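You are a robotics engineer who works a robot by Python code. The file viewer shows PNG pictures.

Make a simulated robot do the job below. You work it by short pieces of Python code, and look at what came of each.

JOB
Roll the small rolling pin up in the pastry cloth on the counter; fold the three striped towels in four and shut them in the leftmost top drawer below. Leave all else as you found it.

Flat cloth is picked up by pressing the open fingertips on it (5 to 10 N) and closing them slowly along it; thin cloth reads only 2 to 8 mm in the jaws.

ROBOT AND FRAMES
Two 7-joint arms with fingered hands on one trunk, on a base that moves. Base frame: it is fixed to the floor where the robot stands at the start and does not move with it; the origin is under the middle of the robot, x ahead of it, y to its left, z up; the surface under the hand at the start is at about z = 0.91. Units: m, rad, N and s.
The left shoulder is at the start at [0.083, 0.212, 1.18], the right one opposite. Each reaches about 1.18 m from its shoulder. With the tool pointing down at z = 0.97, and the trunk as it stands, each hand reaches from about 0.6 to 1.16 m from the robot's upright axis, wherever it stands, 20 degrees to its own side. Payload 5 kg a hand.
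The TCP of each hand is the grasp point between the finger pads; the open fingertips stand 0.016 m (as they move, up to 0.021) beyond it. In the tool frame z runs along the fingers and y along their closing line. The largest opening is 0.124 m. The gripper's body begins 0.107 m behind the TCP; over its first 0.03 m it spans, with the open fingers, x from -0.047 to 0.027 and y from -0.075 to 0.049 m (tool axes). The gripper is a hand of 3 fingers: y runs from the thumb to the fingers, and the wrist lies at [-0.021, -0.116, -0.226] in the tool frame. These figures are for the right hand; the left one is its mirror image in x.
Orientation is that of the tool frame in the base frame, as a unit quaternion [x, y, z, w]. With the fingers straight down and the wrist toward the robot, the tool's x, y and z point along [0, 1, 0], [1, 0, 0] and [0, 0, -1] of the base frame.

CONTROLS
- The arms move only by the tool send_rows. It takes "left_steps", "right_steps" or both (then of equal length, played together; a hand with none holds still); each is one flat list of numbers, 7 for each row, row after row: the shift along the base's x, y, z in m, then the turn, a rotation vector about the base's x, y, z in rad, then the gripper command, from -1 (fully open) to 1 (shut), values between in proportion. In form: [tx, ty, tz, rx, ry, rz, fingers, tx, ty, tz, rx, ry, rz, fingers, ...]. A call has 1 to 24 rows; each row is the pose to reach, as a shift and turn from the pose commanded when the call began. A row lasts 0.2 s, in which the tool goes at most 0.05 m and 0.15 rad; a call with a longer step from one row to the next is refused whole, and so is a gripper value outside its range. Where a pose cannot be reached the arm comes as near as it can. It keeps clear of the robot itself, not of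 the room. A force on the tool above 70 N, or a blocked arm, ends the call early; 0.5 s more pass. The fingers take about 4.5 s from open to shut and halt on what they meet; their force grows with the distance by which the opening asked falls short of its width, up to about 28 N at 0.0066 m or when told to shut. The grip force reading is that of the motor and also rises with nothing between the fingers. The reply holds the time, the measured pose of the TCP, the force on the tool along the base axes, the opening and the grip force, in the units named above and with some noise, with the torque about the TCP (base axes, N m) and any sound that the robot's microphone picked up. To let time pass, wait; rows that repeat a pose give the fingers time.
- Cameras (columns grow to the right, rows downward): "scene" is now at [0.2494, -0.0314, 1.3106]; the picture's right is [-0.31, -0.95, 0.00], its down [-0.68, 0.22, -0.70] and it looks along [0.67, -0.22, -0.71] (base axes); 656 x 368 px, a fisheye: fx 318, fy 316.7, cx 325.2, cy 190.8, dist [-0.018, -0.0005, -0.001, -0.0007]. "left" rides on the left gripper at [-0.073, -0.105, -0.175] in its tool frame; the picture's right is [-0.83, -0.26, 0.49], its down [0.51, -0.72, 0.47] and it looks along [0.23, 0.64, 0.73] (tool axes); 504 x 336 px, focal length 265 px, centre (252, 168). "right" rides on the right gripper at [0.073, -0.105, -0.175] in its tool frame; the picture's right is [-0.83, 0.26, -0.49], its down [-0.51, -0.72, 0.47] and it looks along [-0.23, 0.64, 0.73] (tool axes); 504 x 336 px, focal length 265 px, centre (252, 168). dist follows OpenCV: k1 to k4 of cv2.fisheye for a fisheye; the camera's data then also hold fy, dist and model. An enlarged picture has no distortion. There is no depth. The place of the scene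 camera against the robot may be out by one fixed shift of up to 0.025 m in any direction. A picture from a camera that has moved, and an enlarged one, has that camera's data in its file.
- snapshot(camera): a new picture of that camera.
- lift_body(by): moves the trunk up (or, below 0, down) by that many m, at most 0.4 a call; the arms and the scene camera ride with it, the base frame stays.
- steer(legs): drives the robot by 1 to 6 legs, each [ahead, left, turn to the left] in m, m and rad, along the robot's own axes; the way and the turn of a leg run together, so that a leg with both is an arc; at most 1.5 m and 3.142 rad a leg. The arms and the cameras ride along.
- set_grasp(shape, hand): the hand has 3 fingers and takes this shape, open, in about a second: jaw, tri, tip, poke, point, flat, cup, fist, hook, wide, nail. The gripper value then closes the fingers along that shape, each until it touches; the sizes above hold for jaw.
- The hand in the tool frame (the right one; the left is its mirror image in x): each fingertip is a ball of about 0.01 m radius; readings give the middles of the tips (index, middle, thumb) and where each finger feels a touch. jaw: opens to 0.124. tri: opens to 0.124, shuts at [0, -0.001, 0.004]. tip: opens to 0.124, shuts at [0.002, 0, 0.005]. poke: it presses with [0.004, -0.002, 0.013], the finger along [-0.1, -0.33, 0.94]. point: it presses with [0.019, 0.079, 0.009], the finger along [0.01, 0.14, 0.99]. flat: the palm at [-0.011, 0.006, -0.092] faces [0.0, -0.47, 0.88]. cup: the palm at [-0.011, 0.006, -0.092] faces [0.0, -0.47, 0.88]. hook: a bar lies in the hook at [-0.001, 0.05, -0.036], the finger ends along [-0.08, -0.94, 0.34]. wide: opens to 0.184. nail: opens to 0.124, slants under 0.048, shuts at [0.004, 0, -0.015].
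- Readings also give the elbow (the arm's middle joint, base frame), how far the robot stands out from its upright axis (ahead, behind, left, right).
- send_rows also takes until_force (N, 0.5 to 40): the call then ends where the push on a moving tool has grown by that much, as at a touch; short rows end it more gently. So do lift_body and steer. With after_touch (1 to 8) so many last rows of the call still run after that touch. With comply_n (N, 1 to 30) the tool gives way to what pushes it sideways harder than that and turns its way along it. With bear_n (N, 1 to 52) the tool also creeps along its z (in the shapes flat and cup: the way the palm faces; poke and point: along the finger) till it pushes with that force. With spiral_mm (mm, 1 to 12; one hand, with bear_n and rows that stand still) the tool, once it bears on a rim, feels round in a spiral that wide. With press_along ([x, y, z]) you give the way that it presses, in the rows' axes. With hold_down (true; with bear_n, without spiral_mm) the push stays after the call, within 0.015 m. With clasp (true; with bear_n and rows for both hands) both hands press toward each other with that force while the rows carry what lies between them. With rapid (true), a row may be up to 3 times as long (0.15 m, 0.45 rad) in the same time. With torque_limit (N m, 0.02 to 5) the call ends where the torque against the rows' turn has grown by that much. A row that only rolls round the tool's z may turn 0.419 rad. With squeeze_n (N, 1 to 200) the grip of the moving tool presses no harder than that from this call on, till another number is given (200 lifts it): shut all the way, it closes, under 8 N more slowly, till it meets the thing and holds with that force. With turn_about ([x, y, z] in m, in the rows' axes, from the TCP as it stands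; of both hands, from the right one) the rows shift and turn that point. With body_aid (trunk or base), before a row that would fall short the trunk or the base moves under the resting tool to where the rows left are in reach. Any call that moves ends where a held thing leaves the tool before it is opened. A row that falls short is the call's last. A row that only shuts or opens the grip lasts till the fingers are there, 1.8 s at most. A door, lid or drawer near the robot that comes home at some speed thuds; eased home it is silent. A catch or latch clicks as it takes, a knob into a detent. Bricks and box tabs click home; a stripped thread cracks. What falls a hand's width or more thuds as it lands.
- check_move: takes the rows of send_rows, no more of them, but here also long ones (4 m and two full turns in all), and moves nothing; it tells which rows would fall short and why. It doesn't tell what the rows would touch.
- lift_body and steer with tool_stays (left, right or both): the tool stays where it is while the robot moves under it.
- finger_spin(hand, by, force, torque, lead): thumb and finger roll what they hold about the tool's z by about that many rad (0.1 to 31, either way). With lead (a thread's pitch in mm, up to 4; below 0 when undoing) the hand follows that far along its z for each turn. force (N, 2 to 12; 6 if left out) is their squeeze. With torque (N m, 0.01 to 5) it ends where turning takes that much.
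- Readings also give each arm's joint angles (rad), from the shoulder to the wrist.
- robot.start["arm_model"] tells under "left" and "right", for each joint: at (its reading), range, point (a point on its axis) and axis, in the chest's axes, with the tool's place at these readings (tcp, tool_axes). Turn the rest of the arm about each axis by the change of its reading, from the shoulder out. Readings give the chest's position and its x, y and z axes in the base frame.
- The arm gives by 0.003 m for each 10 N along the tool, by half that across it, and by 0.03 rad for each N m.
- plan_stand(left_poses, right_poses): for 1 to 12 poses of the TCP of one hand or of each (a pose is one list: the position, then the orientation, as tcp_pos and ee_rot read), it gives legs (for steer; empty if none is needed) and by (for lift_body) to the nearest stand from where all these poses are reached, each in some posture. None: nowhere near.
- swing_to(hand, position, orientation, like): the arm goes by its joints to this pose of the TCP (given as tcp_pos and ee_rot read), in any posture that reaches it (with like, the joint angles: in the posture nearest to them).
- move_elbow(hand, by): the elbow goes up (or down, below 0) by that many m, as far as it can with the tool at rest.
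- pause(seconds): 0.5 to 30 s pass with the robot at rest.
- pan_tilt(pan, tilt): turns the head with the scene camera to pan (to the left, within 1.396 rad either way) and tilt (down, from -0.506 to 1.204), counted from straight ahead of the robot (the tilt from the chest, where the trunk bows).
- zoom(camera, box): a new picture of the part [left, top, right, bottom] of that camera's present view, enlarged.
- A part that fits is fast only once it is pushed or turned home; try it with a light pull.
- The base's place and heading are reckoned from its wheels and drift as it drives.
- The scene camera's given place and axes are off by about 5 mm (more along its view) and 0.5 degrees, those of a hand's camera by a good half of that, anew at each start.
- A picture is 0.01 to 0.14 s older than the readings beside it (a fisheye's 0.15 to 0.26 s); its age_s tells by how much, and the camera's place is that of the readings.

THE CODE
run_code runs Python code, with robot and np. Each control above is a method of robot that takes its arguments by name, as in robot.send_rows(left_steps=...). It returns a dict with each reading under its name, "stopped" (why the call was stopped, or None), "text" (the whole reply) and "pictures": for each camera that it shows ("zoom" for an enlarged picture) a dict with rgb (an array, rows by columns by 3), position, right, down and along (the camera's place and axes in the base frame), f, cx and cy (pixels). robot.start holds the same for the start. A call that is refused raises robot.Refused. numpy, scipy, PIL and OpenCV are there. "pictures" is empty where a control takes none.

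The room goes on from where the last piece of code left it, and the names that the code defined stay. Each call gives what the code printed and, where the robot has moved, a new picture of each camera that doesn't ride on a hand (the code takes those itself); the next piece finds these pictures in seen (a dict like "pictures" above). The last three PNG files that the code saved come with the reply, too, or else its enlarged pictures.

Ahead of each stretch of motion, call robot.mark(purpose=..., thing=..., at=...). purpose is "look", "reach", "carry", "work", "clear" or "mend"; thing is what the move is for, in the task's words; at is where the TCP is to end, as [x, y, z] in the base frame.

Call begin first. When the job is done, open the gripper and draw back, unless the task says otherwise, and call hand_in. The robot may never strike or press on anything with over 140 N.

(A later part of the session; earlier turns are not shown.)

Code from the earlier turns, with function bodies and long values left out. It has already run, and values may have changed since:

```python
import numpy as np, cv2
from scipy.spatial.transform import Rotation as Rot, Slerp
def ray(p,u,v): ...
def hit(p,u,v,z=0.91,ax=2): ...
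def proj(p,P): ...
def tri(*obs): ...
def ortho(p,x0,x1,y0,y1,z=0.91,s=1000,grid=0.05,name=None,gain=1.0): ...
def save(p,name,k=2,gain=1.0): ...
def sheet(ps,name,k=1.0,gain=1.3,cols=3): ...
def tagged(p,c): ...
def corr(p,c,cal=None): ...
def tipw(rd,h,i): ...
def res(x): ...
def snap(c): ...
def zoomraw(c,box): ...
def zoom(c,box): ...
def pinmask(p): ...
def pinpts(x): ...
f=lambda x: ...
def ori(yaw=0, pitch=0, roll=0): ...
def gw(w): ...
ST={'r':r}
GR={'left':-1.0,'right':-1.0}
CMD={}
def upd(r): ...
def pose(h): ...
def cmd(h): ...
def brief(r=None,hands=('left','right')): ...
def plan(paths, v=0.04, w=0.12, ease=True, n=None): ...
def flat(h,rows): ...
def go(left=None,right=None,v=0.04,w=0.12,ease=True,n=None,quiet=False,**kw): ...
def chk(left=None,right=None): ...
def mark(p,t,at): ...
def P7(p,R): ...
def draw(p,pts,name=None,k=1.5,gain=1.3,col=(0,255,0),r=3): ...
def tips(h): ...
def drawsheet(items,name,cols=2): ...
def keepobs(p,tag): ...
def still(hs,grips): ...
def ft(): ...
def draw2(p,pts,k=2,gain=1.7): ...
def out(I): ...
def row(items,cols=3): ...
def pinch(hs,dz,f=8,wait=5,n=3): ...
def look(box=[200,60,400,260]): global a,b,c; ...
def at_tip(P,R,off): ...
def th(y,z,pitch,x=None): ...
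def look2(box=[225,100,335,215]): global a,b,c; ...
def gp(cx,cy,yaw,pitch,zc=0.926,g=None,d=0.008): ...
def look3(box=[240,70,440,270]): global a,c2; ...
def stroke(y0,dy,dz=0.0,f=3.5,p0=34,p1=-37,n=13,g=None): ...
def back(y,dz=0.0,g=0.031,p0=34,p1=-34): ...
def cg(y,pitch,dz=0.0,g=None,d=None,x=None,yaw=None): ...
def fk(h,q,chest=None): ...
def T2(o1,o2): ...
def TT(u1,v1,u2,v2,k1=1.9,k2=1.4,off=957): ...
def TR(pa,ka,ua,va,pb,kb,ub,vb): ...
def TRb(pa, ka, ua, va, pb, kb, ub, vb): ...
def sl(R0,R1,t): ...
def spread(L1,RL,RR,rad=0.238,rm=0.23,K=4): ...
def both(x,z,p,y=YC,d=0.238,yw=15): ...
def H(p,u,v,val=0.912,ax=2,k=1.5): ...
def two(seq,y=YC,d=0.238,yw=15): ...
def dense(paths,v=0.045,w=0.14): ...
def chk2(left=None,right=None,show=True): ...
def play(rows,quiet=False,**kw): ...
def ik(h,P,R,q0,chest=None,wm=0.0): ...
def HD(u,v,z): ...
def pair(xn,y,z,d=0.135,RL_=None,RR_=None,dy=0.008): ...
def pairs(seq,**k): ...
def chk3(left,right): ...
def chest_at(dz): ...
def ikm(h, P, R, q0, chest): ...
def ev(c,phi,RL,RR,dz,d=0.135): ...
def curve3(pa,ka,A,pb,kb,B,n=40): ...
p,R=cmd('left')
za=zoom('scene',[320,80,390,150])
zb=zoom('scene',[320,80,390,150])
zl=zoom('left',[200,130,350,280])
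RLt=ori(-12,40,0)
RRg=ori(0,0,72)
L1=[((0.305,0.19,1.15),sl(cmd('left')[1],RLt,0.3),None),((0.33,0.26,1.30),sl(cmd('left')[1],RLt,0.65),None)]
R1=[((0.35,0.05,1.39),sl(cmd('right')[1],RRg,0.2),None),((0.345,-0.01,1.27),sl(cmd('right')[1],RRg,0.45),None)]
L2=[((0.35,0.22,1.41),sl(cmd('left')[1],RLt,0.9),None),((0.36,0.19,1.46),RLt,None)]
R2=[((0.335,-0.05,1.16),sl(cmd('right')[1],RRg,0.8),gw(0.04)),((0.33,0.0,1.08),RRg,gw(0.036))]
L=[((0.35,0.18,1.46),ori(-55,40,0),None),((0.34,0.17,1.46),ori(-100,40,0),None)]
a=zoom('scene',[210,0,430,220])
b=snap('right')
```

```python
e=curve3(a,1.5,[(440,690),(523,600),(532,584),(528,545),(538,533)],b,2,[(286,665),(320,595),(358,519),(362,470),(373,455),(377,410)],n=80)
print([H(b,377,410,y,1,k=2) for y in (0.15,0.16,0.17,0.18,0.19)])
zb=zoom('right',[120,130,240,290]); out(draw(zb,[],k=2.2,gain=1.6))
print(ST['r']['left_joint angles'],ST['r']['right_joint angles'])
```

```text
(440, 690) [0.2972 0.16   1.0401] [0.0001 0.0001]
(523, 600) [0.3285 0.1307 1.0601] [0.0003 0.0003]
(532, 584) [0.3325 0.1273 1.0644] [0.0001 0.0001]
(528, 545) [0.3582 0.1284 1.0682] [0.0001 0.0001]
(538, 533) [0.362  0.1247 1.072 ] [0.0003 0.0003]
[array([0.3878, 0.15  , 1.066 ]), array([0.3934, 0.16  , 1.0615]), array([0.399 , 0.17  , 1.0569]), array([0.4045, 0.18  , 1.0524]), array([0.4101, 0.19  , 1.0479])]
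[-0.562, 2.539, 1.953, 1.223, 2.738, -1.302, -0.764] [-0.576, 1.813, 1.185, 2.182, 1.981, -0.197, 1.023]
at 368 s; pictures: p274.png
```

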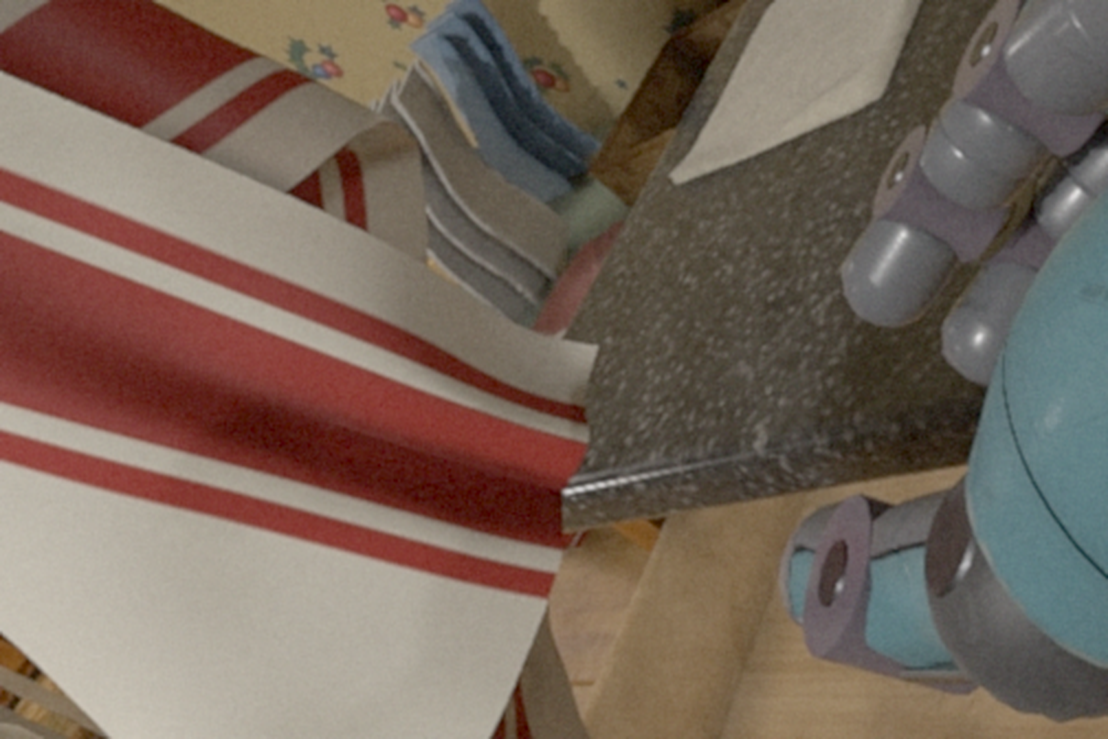

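```python
def corner_for(PL,yw):
    rel=np.array([0.38,0.135,1.073])-np.array([0.3417,0.1684,1.4584]); Rz=Rot.from_euler('z',yw+100,degrees=True)
    return np.array(PL)+Rz.apply(rel), 20+yw+100
for PL in [(0.30,0.12,1.44),(0.25,0.12,1.44),(0.25,0.07,1.42)]:
  for yl,pl_ in ((-110,40),(-120,30),(-130,20)):
    C,ed=corner_for(PL,yl)
    for yr,ro in ((55,55),(70,55)):
        RR=ori(yr,0,ro); zt=RR.apply([0,0,1])
        print(PL,yl,pl_,'edge',ed,'R',yr,ro,end=' ')
        chk3([(PL,ori(yl,pl_,0),None),(PL,ori(yl,pl_,0),None)],[(C-0.07*zt,RR,None),(C+0.02*zt,RR,None)])
```

```text
(0.3, 0.12, 1.44) -110 40 edge 10 R 55 55 11 [('left', '8, 9, 10, 11 ', 'joint 2, 5 at its end (1 is at the shoulder)')]
(0.3, 0.12, 1.44) -110 40 edge 10 R 70 55 14 [('left', '10, 11, 12, 13, 14 ', 'joint 2, 5 at its end (1 is at the shoulder)')]
(0.3, 0.12, 1.44) -120 30 edge 0 R 55 55 12 [('left', '3, 4, 5, 6, 7, 8, 9, 10, 11, 12 ', 'joint 2, 5 at its end (1 is at the shoulder)')]
(0.3, 0.12, 1.44) -120 30 edge 0 R 70 55 14 [('left', '4, 5, 6, 7, 8, 9, 10, 11, 12, 13, 14 ', 'joint 2, 5 at its end (1 is at the shoulder)')]
(0.3, 0.12, 1.44) -130 20 edge -10 R 55 55 12 [('left', '2, 3, 4, 5, 6, 7, 8, 9, 10, 11, 12 ', 'joint 2, 5 at its end (1 is at the shoulder)')]
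(0.3, 0.12, 1.44) -130 20 edge -10 R 70 55 14 [('left', '3, 4, 5, 6, 7, 8, 9, 10, 11, 12, 13, 14 ', 'joint 2, 5 at its end (1 is at the shoulder)')]
(0.25, 0.12, 1.44) -110 40 edge 10 R 55 55 11 OK
(0.25, 0.12, 1.44) -110 40 edge 10 R 70 55 14 OK
(0.25, 0.12, 1.44) -120 30 edge 0 R 55 55 11 [('left', '6, 7, 8, 9, 10, 11 ', 'joint 2, 5 at its end (1 is at the shoulder)')]
(0.25, 0.12, 1.44) -120 30 edge 0 R 70 55 14 [('left', '7, 8, 9, 10, 11, 12, 13, 14 ', 'joint 2, 5 at its end (1 is at the shoulder)')]
(0.25, 0.12, 1.44) -130 20 edge -10 R 55 55 11 [('left', '3, 4, 5, 6, 7, 8, 9, 10, 11 ', 'joint 2, 5 at its end (1 is at the shoulder)')]
(0.25, 0.12, 1.44) -130 20 edge -10 R 70 55 14 [('left', '4, 5, 6, 7, 8, 9, 10, 11, 12, 13, 14 ', 'joint 2, 5 at its end (1 is at the shoulder)')]
(0.25, 0.07, 1.42) -110 40 edge 10 R 55 55 12 OK
(0.25, 0.07, 1.42) -110 40 edge 10 R 70 55 14 OK
(0.25, 0.07, 1.42) -120 30 edge 0 R 55 55 12 [('left', '4, 5, 6, 7, 8, 9, 10, 11, 12 ', 'joint 2, 5 at its end (1 is at the shoulder)')]
(0.25, 0.07, 1.42) -120 30 edge 0 R 70 55 14 [('left', '5, 6, 7, 8, 9, 10, 11, 12, 13, 14 ', 'joint 2, 5 at its end (1 is at the shoulder)')]
(0.25, 0.07, 1.42) -130 20 edge -10 R 55 55 11 [('left', '2, 3, 4, 5, 6, 7, 8, 9, 10, 11 ', 'joint 2, 5 at its end (1 is at the shoulder)')]
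(0.25, 0.07, 1.42) -130 20 edge -10 R 70 55 14 [('left', '3, 4, 5, 6, 7, 8, 9, 10, 11, 12, 13, 14 ', 'joint 2, 5 at its end (1 is at the shoulder)')]
at 368 s; pictures: scene
```

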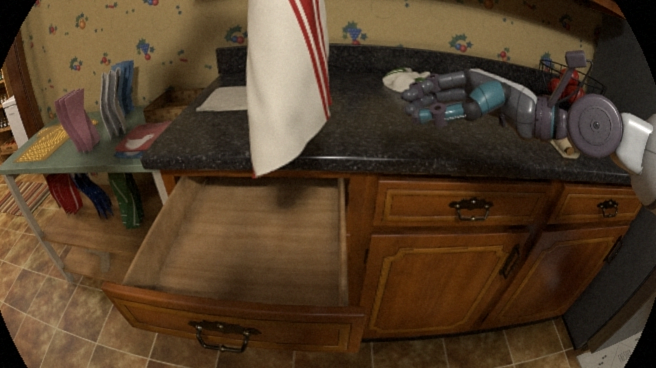

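```python
PL=np.array([0.25,0.08,1.44]); C,ed=corner_for(PL,-110); RR=ori(68,0,58); zt=RR.apply([0,0,1]); print(C,zt)
L=[((0.30,0.14,1.45),ori(-104,40,0),None),(PL,ori(-110,40,0),None)]
Rr=[((0.39,-0.03,1.10),ori(40,0,66),gw(0.04)),(C-0.075*zt+[0,0,0.0],RR,gw(0.04))]
if chk3(L,Rr):
    mark('mend','red striped towel: take the second corner of its long edge',C.tolist())
    r=go(left=L,right=Rr,v=0.03)
a=zoom('scene',[300,20,460,180]); b=snap('right'); out(draw(a,[],gain=1.6)); out(draw(b,[],k=2,gain=1.5))
```

```text
[0.2819 0.0405 1.0546] [-0.7863  0.3177 -0.5299]
9 [('left', '9 ', 'joint 2, 5 at its end (1 is at the shoulder)')]
at 368 s; pictures: scene, p275.png, p276.png
```

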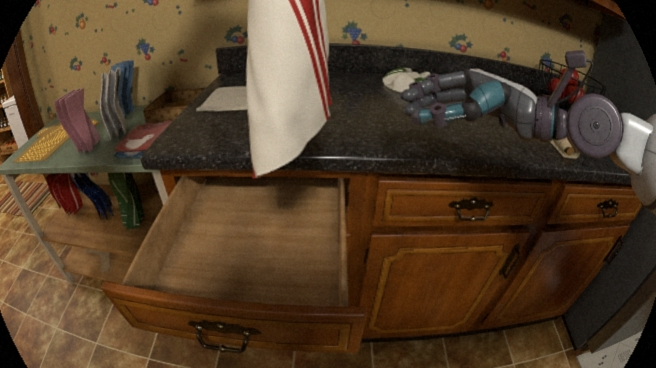

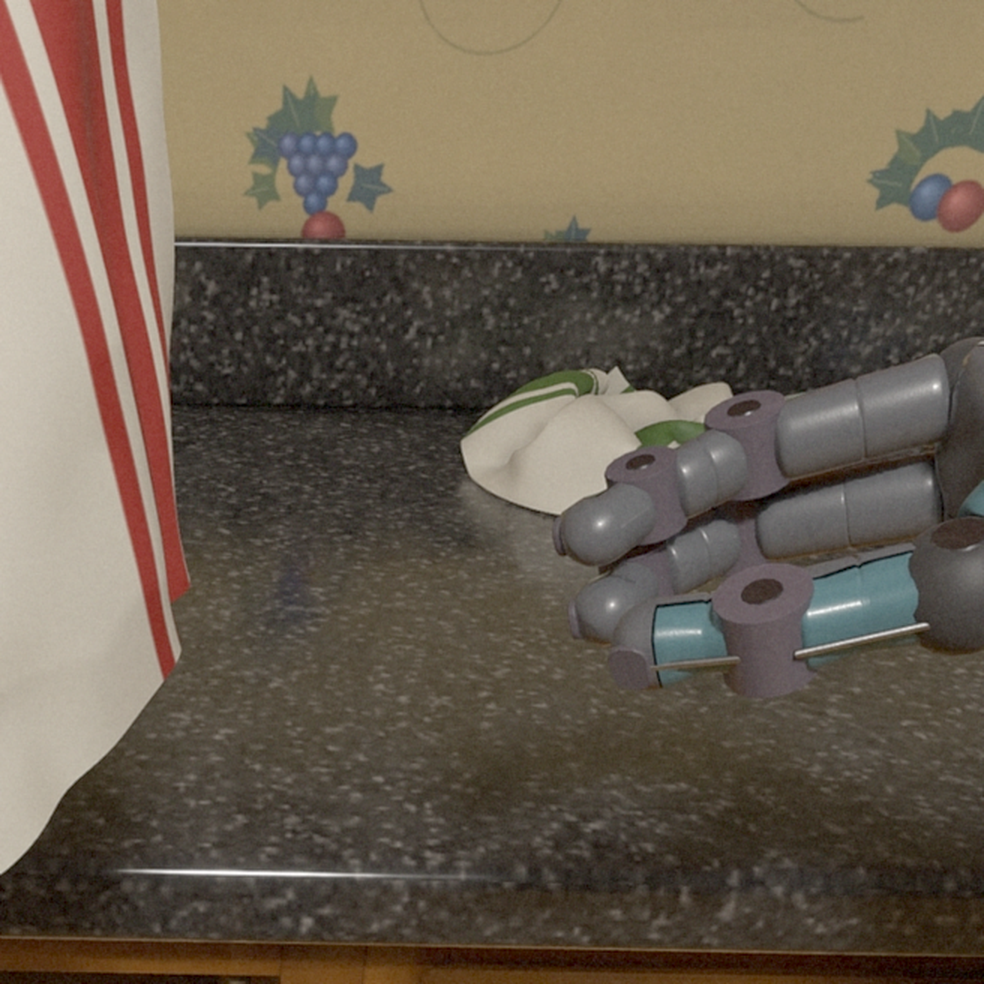

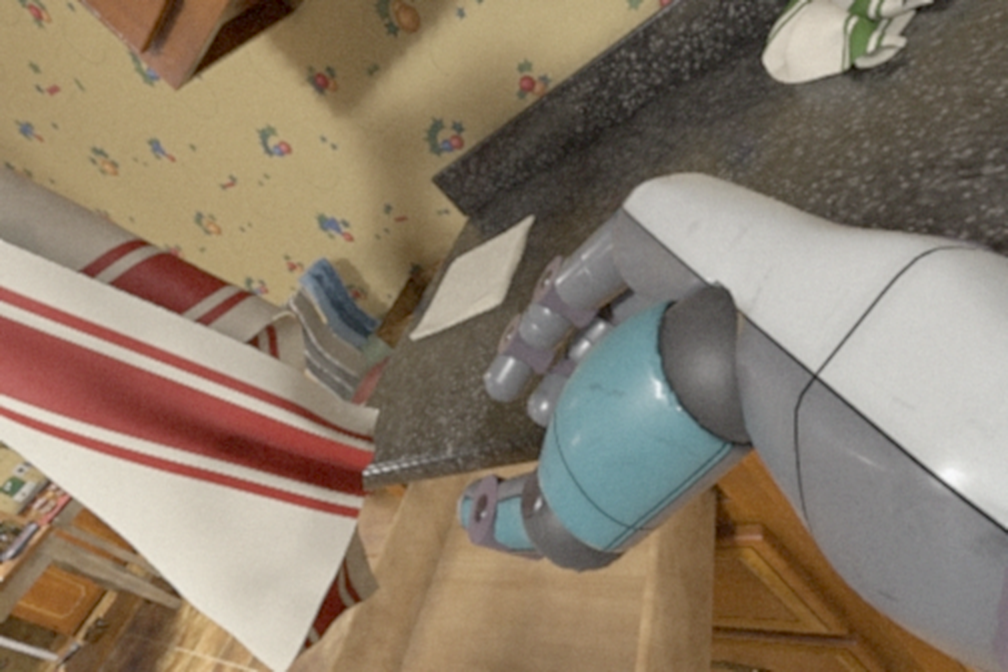

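```python
for PL,yl in (((0.25,0.09,1.43),-106),((0.24,0.10,1.42),-103),((0.24,0.10,1.42),-100)):
    PL=np.array(PL); C,ed=corner_for(PL,yl); RR=ori(70,0,58); zt=RR.apply([0,0,1])
    L=[((0.295,0.14,1.445),ori((yl-100)/2,41,0),None),(PL,ori(yl,42,0),None)]
    Rr=[((0.39,-0.02,1.10),ori(40,0,66),gw(0.04)),(C-0.075*zt,RR,gw(0.04))]
    ok=chk3(L,Rr)
    if ok: break
if ok:
    mark('mend','red striped towel: take the second corner of its long edge',C.tolist())
    r=go(left=L,right=Rr,v=0.03)
    a=zoom('scene',[300,40,460,200]); b=snap('right'); out(draw(a,[],gain=1.6)); out(draw(b,[],k=2,gain=1.5))
```

```text
9 OK
t 371.2 stopped: None
  left [0.2504 0.0893 1.4292] ypr [-105.7   42.    -0.1] F [0.5, 1.0, -0.5] w 0.0 ff 28.3 elb [0.1289, 0.604, 1.2581]
  right [0.3441 0.0294 1.0801] ypr [70.5  0.2 58.1] F [-0.1, 0.4, -0.1] w 0.0407 ff 0.1 elb [0.1199, -0.375, 1.127]
   > left joints allow a turn about the tool's z of: [0.175, -2.094]
   > right joints allow a turn about the tool's z of: [1.745, -0.698]
at 371 s; pictures: scene, p277.png, p278.png
```

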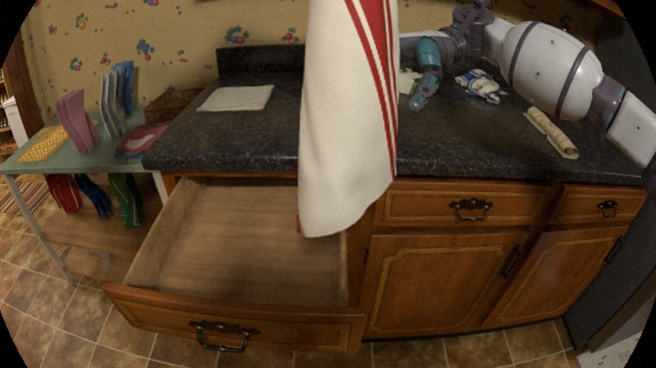

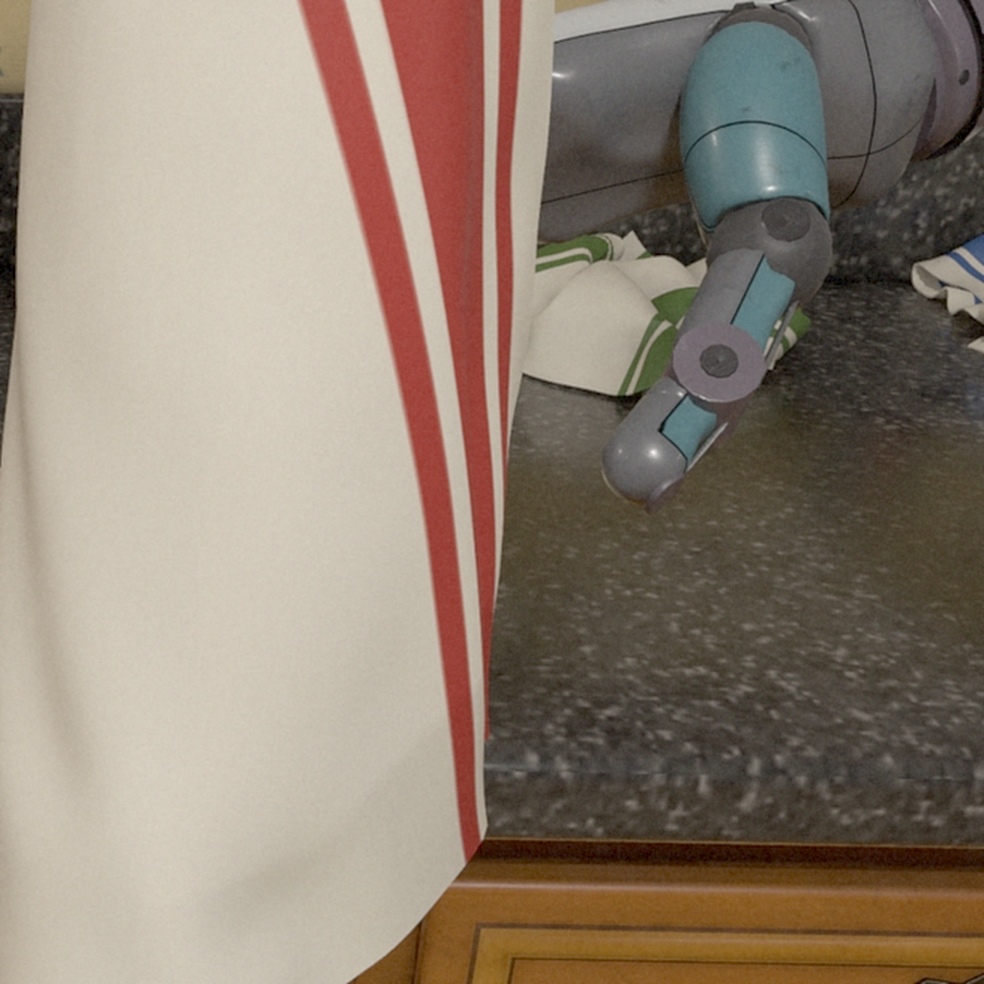

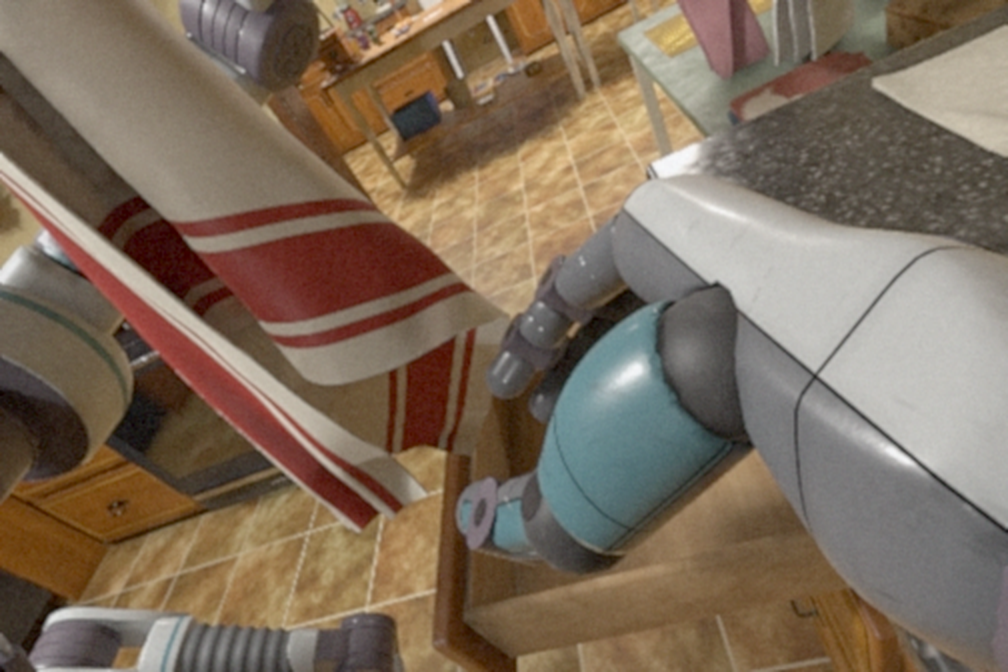

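```python
b=snap('right'); zb=zoom('right',[140,170,280,310]); out(draw(zb,[],k=2.2,gain=1.6))
pl,Rl=pose('left'); Rz=Rot.from_euler('z',-5.5,degrees=True); tf=lambda X: pl+Rz.apply(np.array(X)-[0.3417,0.1684,1.4584])
o1=tf([0.3878,0.15,1.066]); d1=tf([0.4101,0.19,1.0479])-o1; d1/=np.linalg.norm(d1)
def cross(o1,d1,o2,d2):
    A=np.c_[d1,-d2]; t=np.linalg.lstsq(A,o2-o1,rcond=None)[0]; return o1+d1*t[0],o2+d2*t[1]
print(cross(o1,d1,np.array(b['position']),ray(b,427/2,494/2)))
print(tf([0.362,0.1247,1.072]),tf([0.3325,0.1273,1.0644]),proj(b,tf([0.362,0.1247,1.072]))*2,proj(b,tf([0.3325,0.1273,1.0644]))*2)
```

```text
(array([0.2813, 0.0474, 1.046 ]), array([0.2816, 0.0468, 1.0453]))
[0.2664 0.0439 1.0428] [0.2373 0.0493 1.0352] [403.1234 510.3906] [365.66   523.5866]
at 375 s; pictures: p279.png
```

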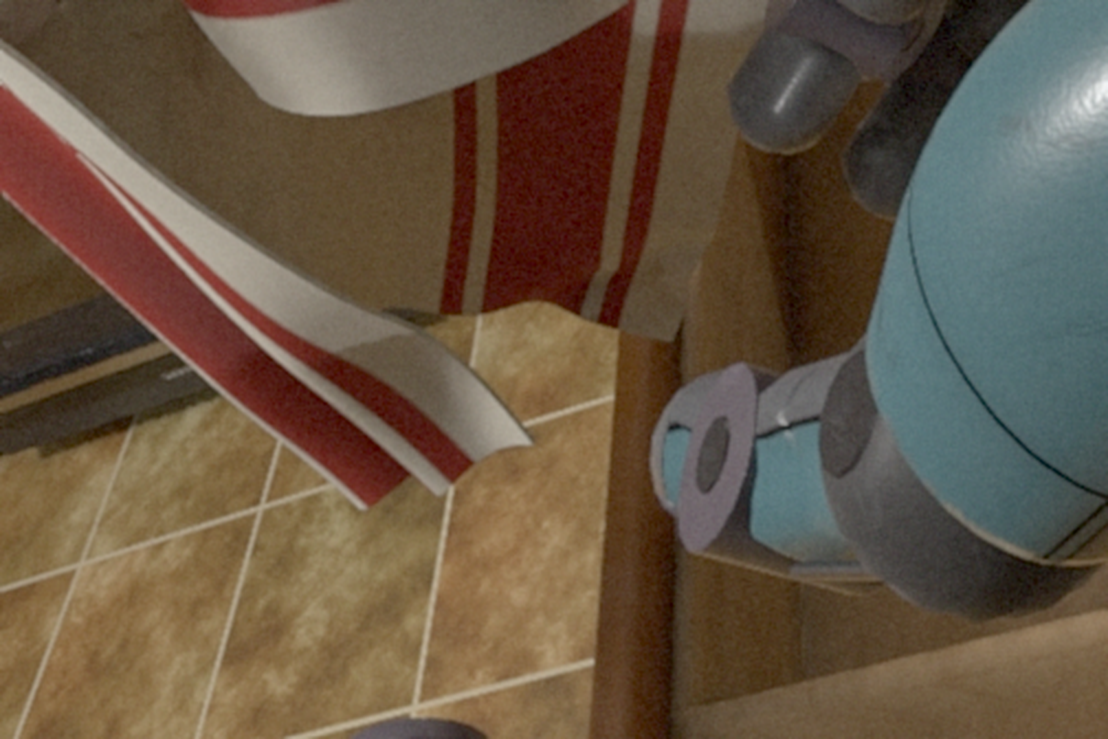

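```python
tg=np.array([0.268,0.048,1.063]); g=gw(0.03)
Rr=[(tg+[0.04,-0.006,0.012],RR,g),(tg,RR,g)]
if chk2(right=Rr):
    r=go(right=Rr,v=0.018)
    a=zoom('scene',[350,70,450,170]); zb=zoom('right',[170,140,330,300]); out(draw(a,[],k=1.3,gain=1.7)); out(draw(zb,tips('right'),k=2.2,gain=1.7))
```

```text
2 rows: every row is in reach
t 377.3 stopped: None
  right [0.2679 0.0468 1.0585] ypr [70.5  0.3 58.1] F [-0.2, 0.3, -0.2] w 0.0281 ff 0.0 elb [0.084, -0.4159, 1.1151]
   > right joints allow a turn about the tool's z of: [2.094, -0.524]
at 377 s; pictures: scene, p280.png, p281.png
```

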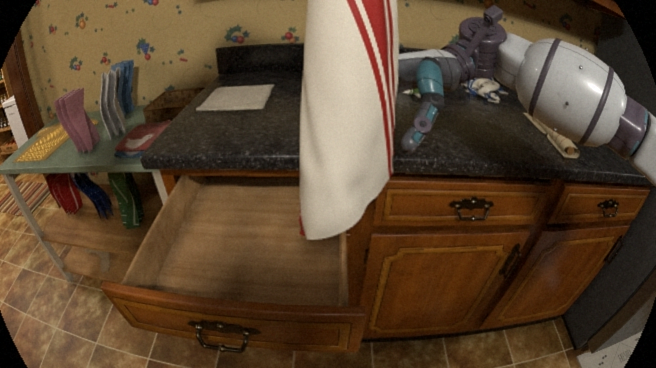

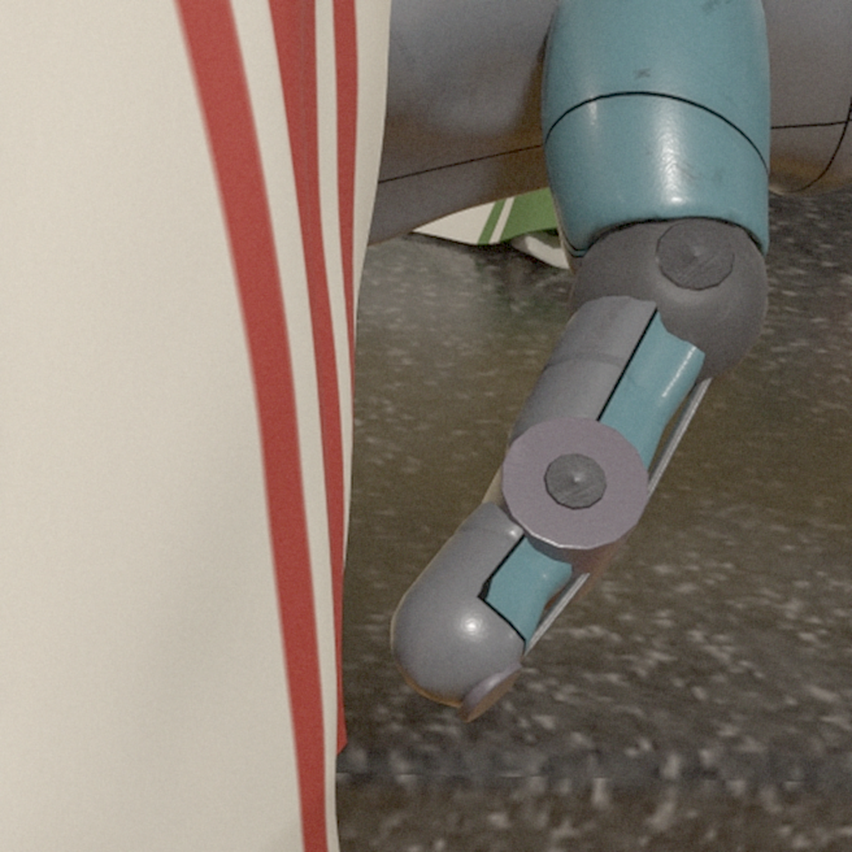

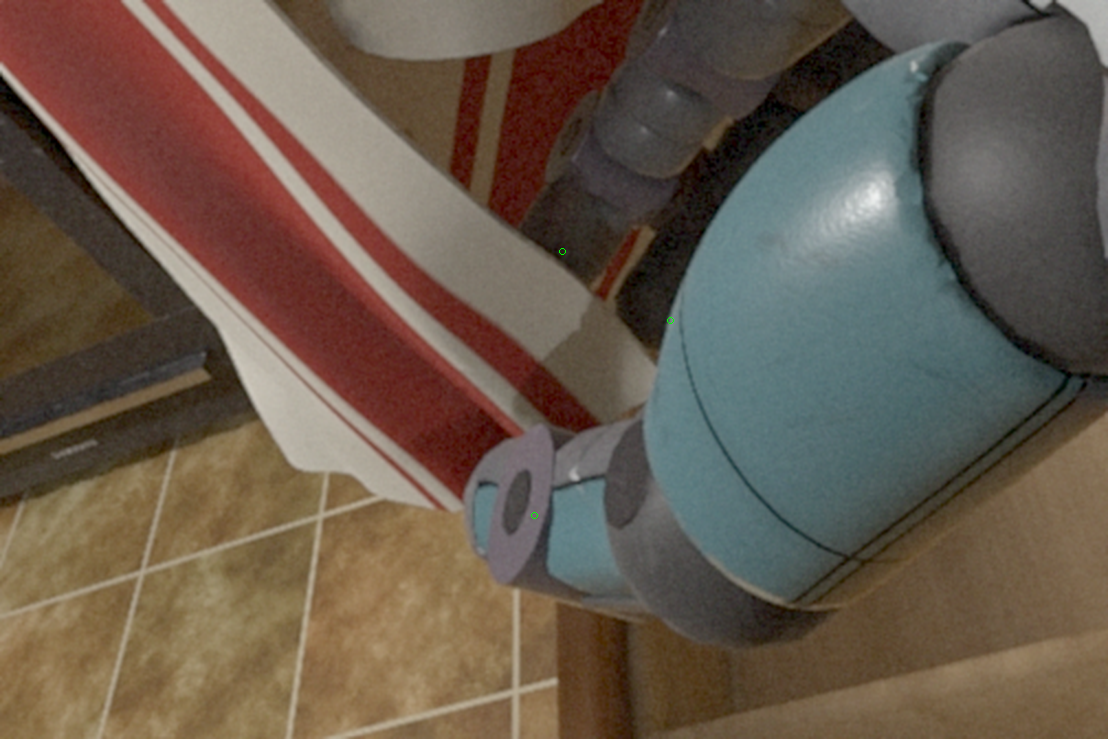

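```python
p,R=cmd('right')
r=play({'right':[(p+[0,0,0.002],R,GR['right']),(p+[0,0,0.002],R,1.0),(p+[0,0,0.002],R,1.0)]})
zb=zoom('right',[170,140,330,300]); out(draw(zb,tips('right'),k=2.2,gain=1.7)); ft()
print('dist',np.linalg.norm(pose('left')[0]-pose('right')[0]))
```

```text
t 383.0 stopped: None
  right [0.2674 0.0467 1.0608] ypr [70.5  0.3 58.1] F [-0.2, 0.4, -0.2] w 0.0 ff 27.6 elb [0.0841, -0.416, 1.1161]
   > right joints allow a turn about the tool's z of: [2.094, -0.524]
left [[-0.0079, -0.001, 0.0029], [0.0116, 0.0091, 0.008], [0.007, -0.0064, 0.0023]]
right [[0.0093, 0.0075, 0.0054], [-0.0172, -0.0002, 0.004], [0.0011, -0.0061, 0.0045]]
dist 0.3708337228462375
at 383 s; pictures: scene, p282.png
```

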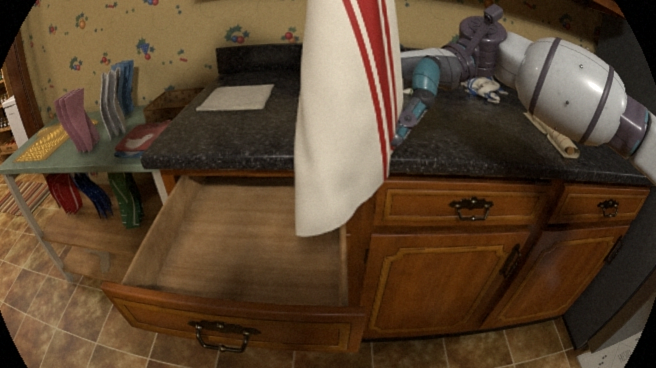

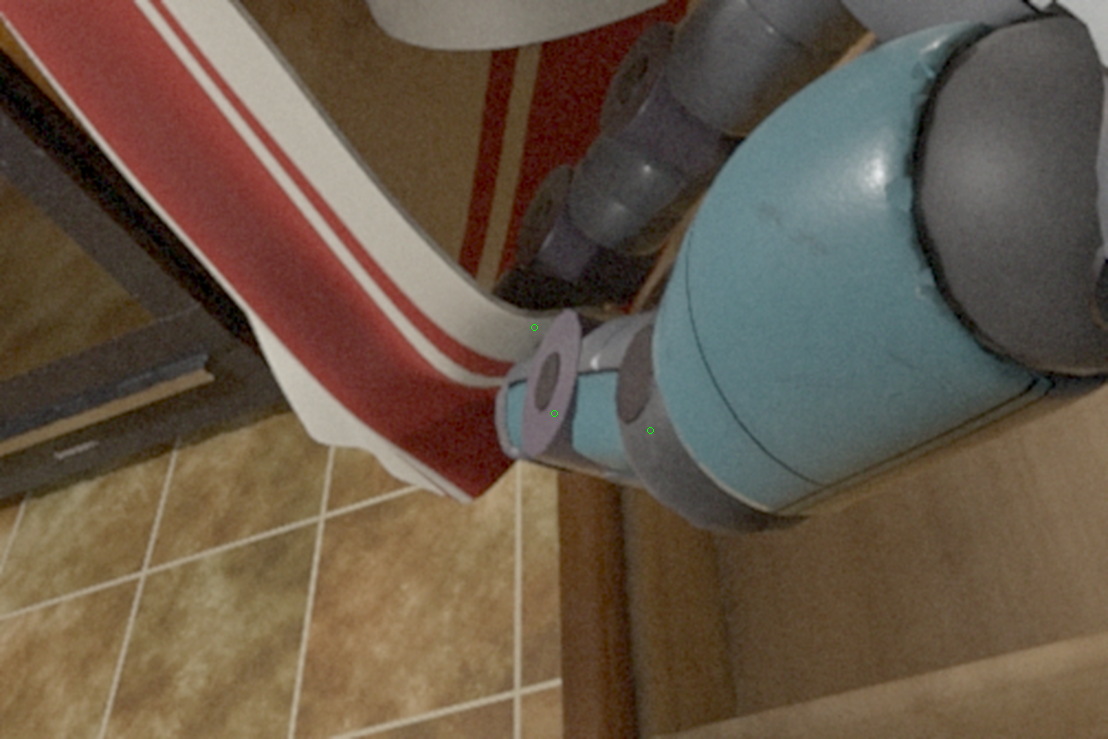

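```python
l,rr=spread((0.38,0.465,1.245),ori(-12,35),ori(15,35),rad=0.371,rm=0.355)
if chk3(l,rr):
    mark('mend','red striped towel: spread it by its long edge',[0.38,0.28,1.245])
    r=go(left=l,right=rr,v=0.035,w=0.1)
    a=snap('scene'); b=snap('right'); c=snap('left'); out(draw(a,[],k=2,gain=1.4)); row([draw(c,[],k=1.6,gain=1.5),draw(b,[],k=1.6,gain=1.4)],2)
```

```text
12 OK
t 389.0 stopped: None
  left [0.3803 0.4644 1.2444] ypr [-12.1  35.3   0.1] F [0.0, 0.1, -0.4] w 0.0 ff 28.6 elb [-0.1389, 0.8099, 1.199]
  right [0.3793 0.0929 1.2403] ypr [14.9 34.9  0.1] F [-0.4, 0.4, 0.0] w 0.0 ff 28.3 elb [0.0409, -0.405, 1.2919]
   > left joints allow a turn about the tool's z of: [3.491, -2.269]
   > right joints allow a turn about the tool's z of: [1.047, -2.443]
at 389 s; pictures: scene, p283.png, p284.png
```

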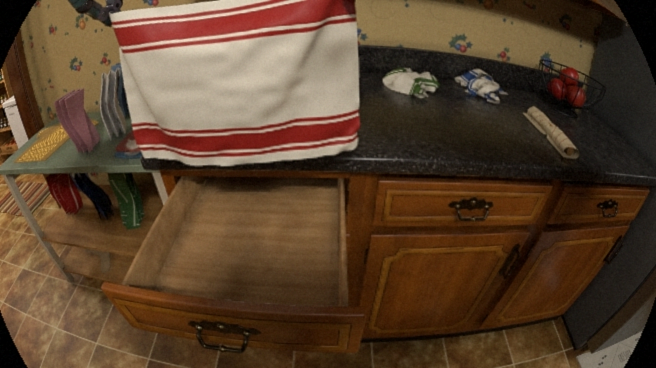

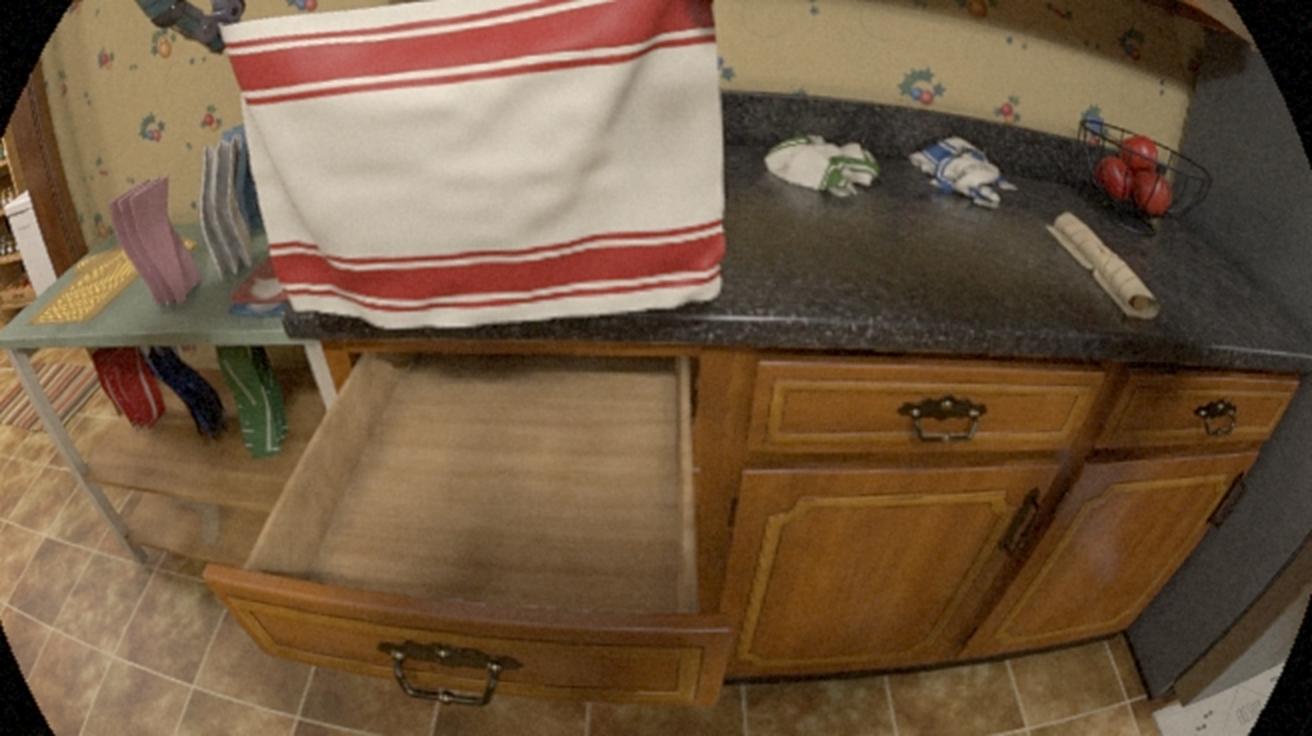

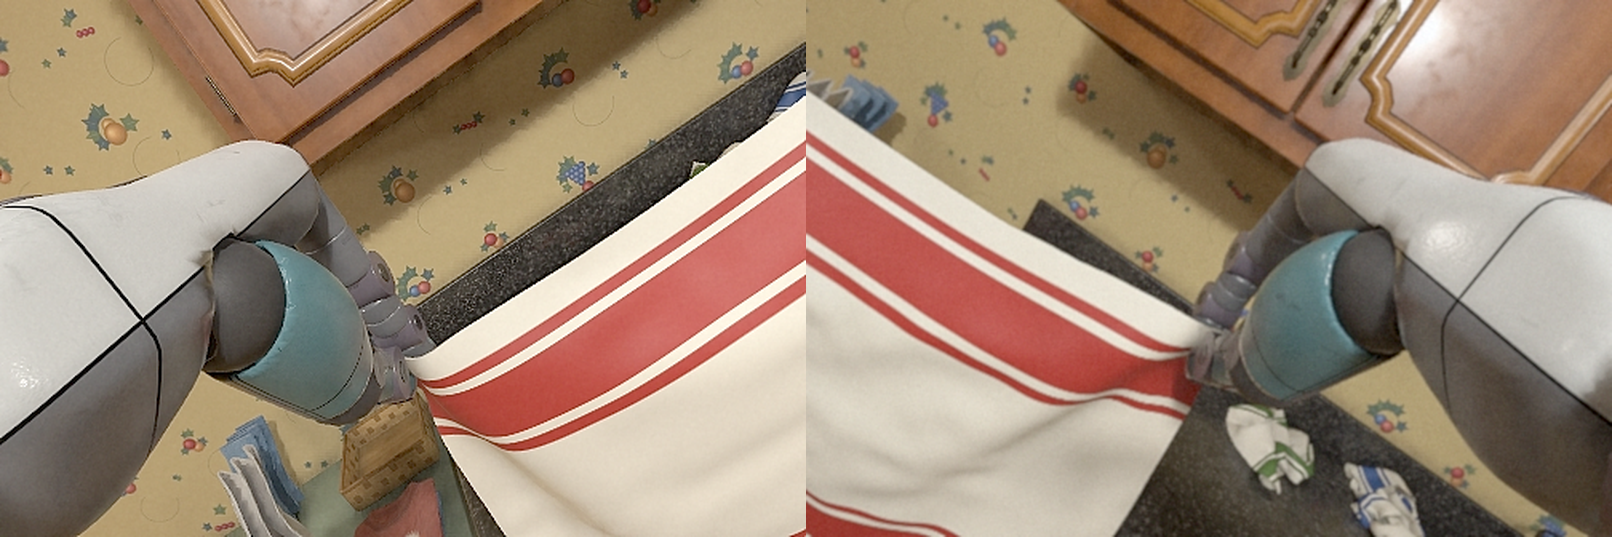

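```python
for u,v in [(293,305),(385,328),(500,322),(620,315),(718,295)]:
    print(H(a,u,v,0.385,0,k=2),H(a,u,v,0.40,0,k=2))
mark('carry','red striped towel: to the counter, for the first fold',[0.46,0.28,1.245])
r=upd(robot.steer(legs=[[0.08,0,0]])); CMD.clear(); brief(r); print(r['robot x, y, heading'])
a=zoom('scene',[110,0,380,240]); out(draw(a,[],gain=1.5))
```

```text
[0.385  0.4593 0.983 ] [0.4    0.47   0.9743]
[0.385  0.3685 0.9549] [0.4    0.3761 0.9452]
[0.385  0.2595 0.959 ] [0.4    0.2636 0.9495]
[0.385  0.1564 0.9653] [0.4   0.157 0.956]
[0.385  0.0756 0.9854] [0.4    0.0736 0.9768]
t 391.2 stopped: None
  left [0.459  0.4651 1.2455] ypr [-12.2  35.3   0.2] F [-0.7, 0.2, -0.5] w 0.0 ff 27.8 elb [-0.0589, 0.81, 1.199]
  right [0.4581 0.0936 1.242 ] ypr [15.  35.   0.1] F [-0.6, 0.4, 0.2] w 0.0 ff 28.6 elb [0.121, -0.404, 1.2928]
[-0.2643, 0.1407, 0.002]
at 391 s; pictures: scene, p285.png
```

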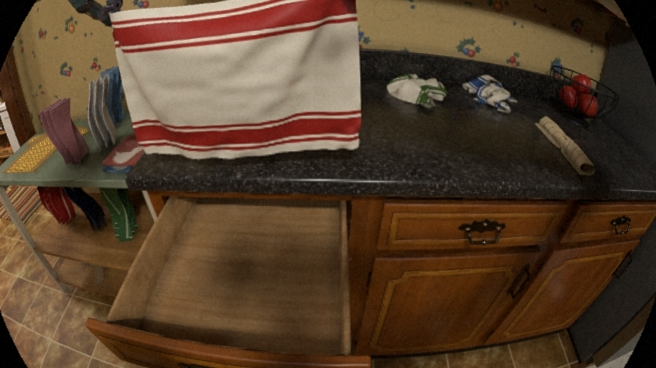

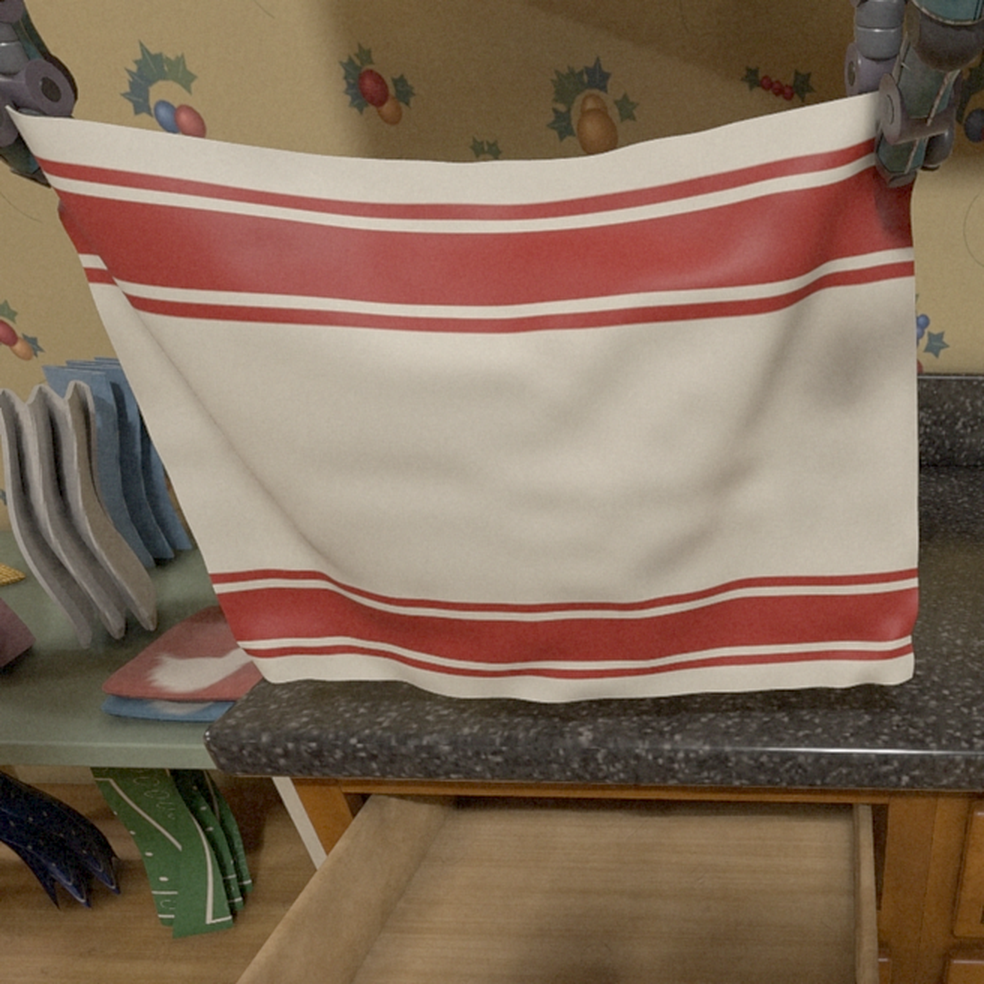

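```python
YC=0.279
def two(seq,y=None,d=0.375,yw=14):
    y=YC if y is None else y
    s=[both(x,z,p,y,d,yw) for x,z,p in seq]; return dict(left=[q[0] for q in s],right=[q[1] for q in s])
kw=two([(0.485,1.208,33),(0.512,1.182,32),(0.565,1.158,30),(0.63,1.11,28),(0.672,1.06,26)])
if chk3(**kw):
    mark('work','red striped towel: lay its lower half flat on the counter',[0.672,YC,1.06])
    r=go(**kw,v=0.02)
    a=zoom('scene',[160,50,380,230]); out(draw(a,[],gain=1.5)); b=snap('right'); c=snap('left'); row([draw(c,[],k=1.6,gain=1.5),draw(b,[],k=1.6,gain=1.4)],2)
```

```text
7 OK
t 398.9 stopped: None
  left [0.674  0.4672 1.0583] ypr [-13.8  25.9  -0.1] F [-0.2, 0.4, -0.4] w 0.0 ff 28.1 elb [0.0901, 0.743, 1.2071]
  right [0.6739 0.0915 1.059 ] ypr [14.1 25.9  0.1] F [-0.4, 0.4, -0.1] w 0.0 ff 27.8 elb [0.2171, -0.333, 1.218]
   > left joints allow a turn about the tool's z of: [0.175, -2.269]
   > right joints allow a turn about the tool's z of: [0.349, -0.524]
at 399 s; pictures: scene, p286.png, p287.png
```

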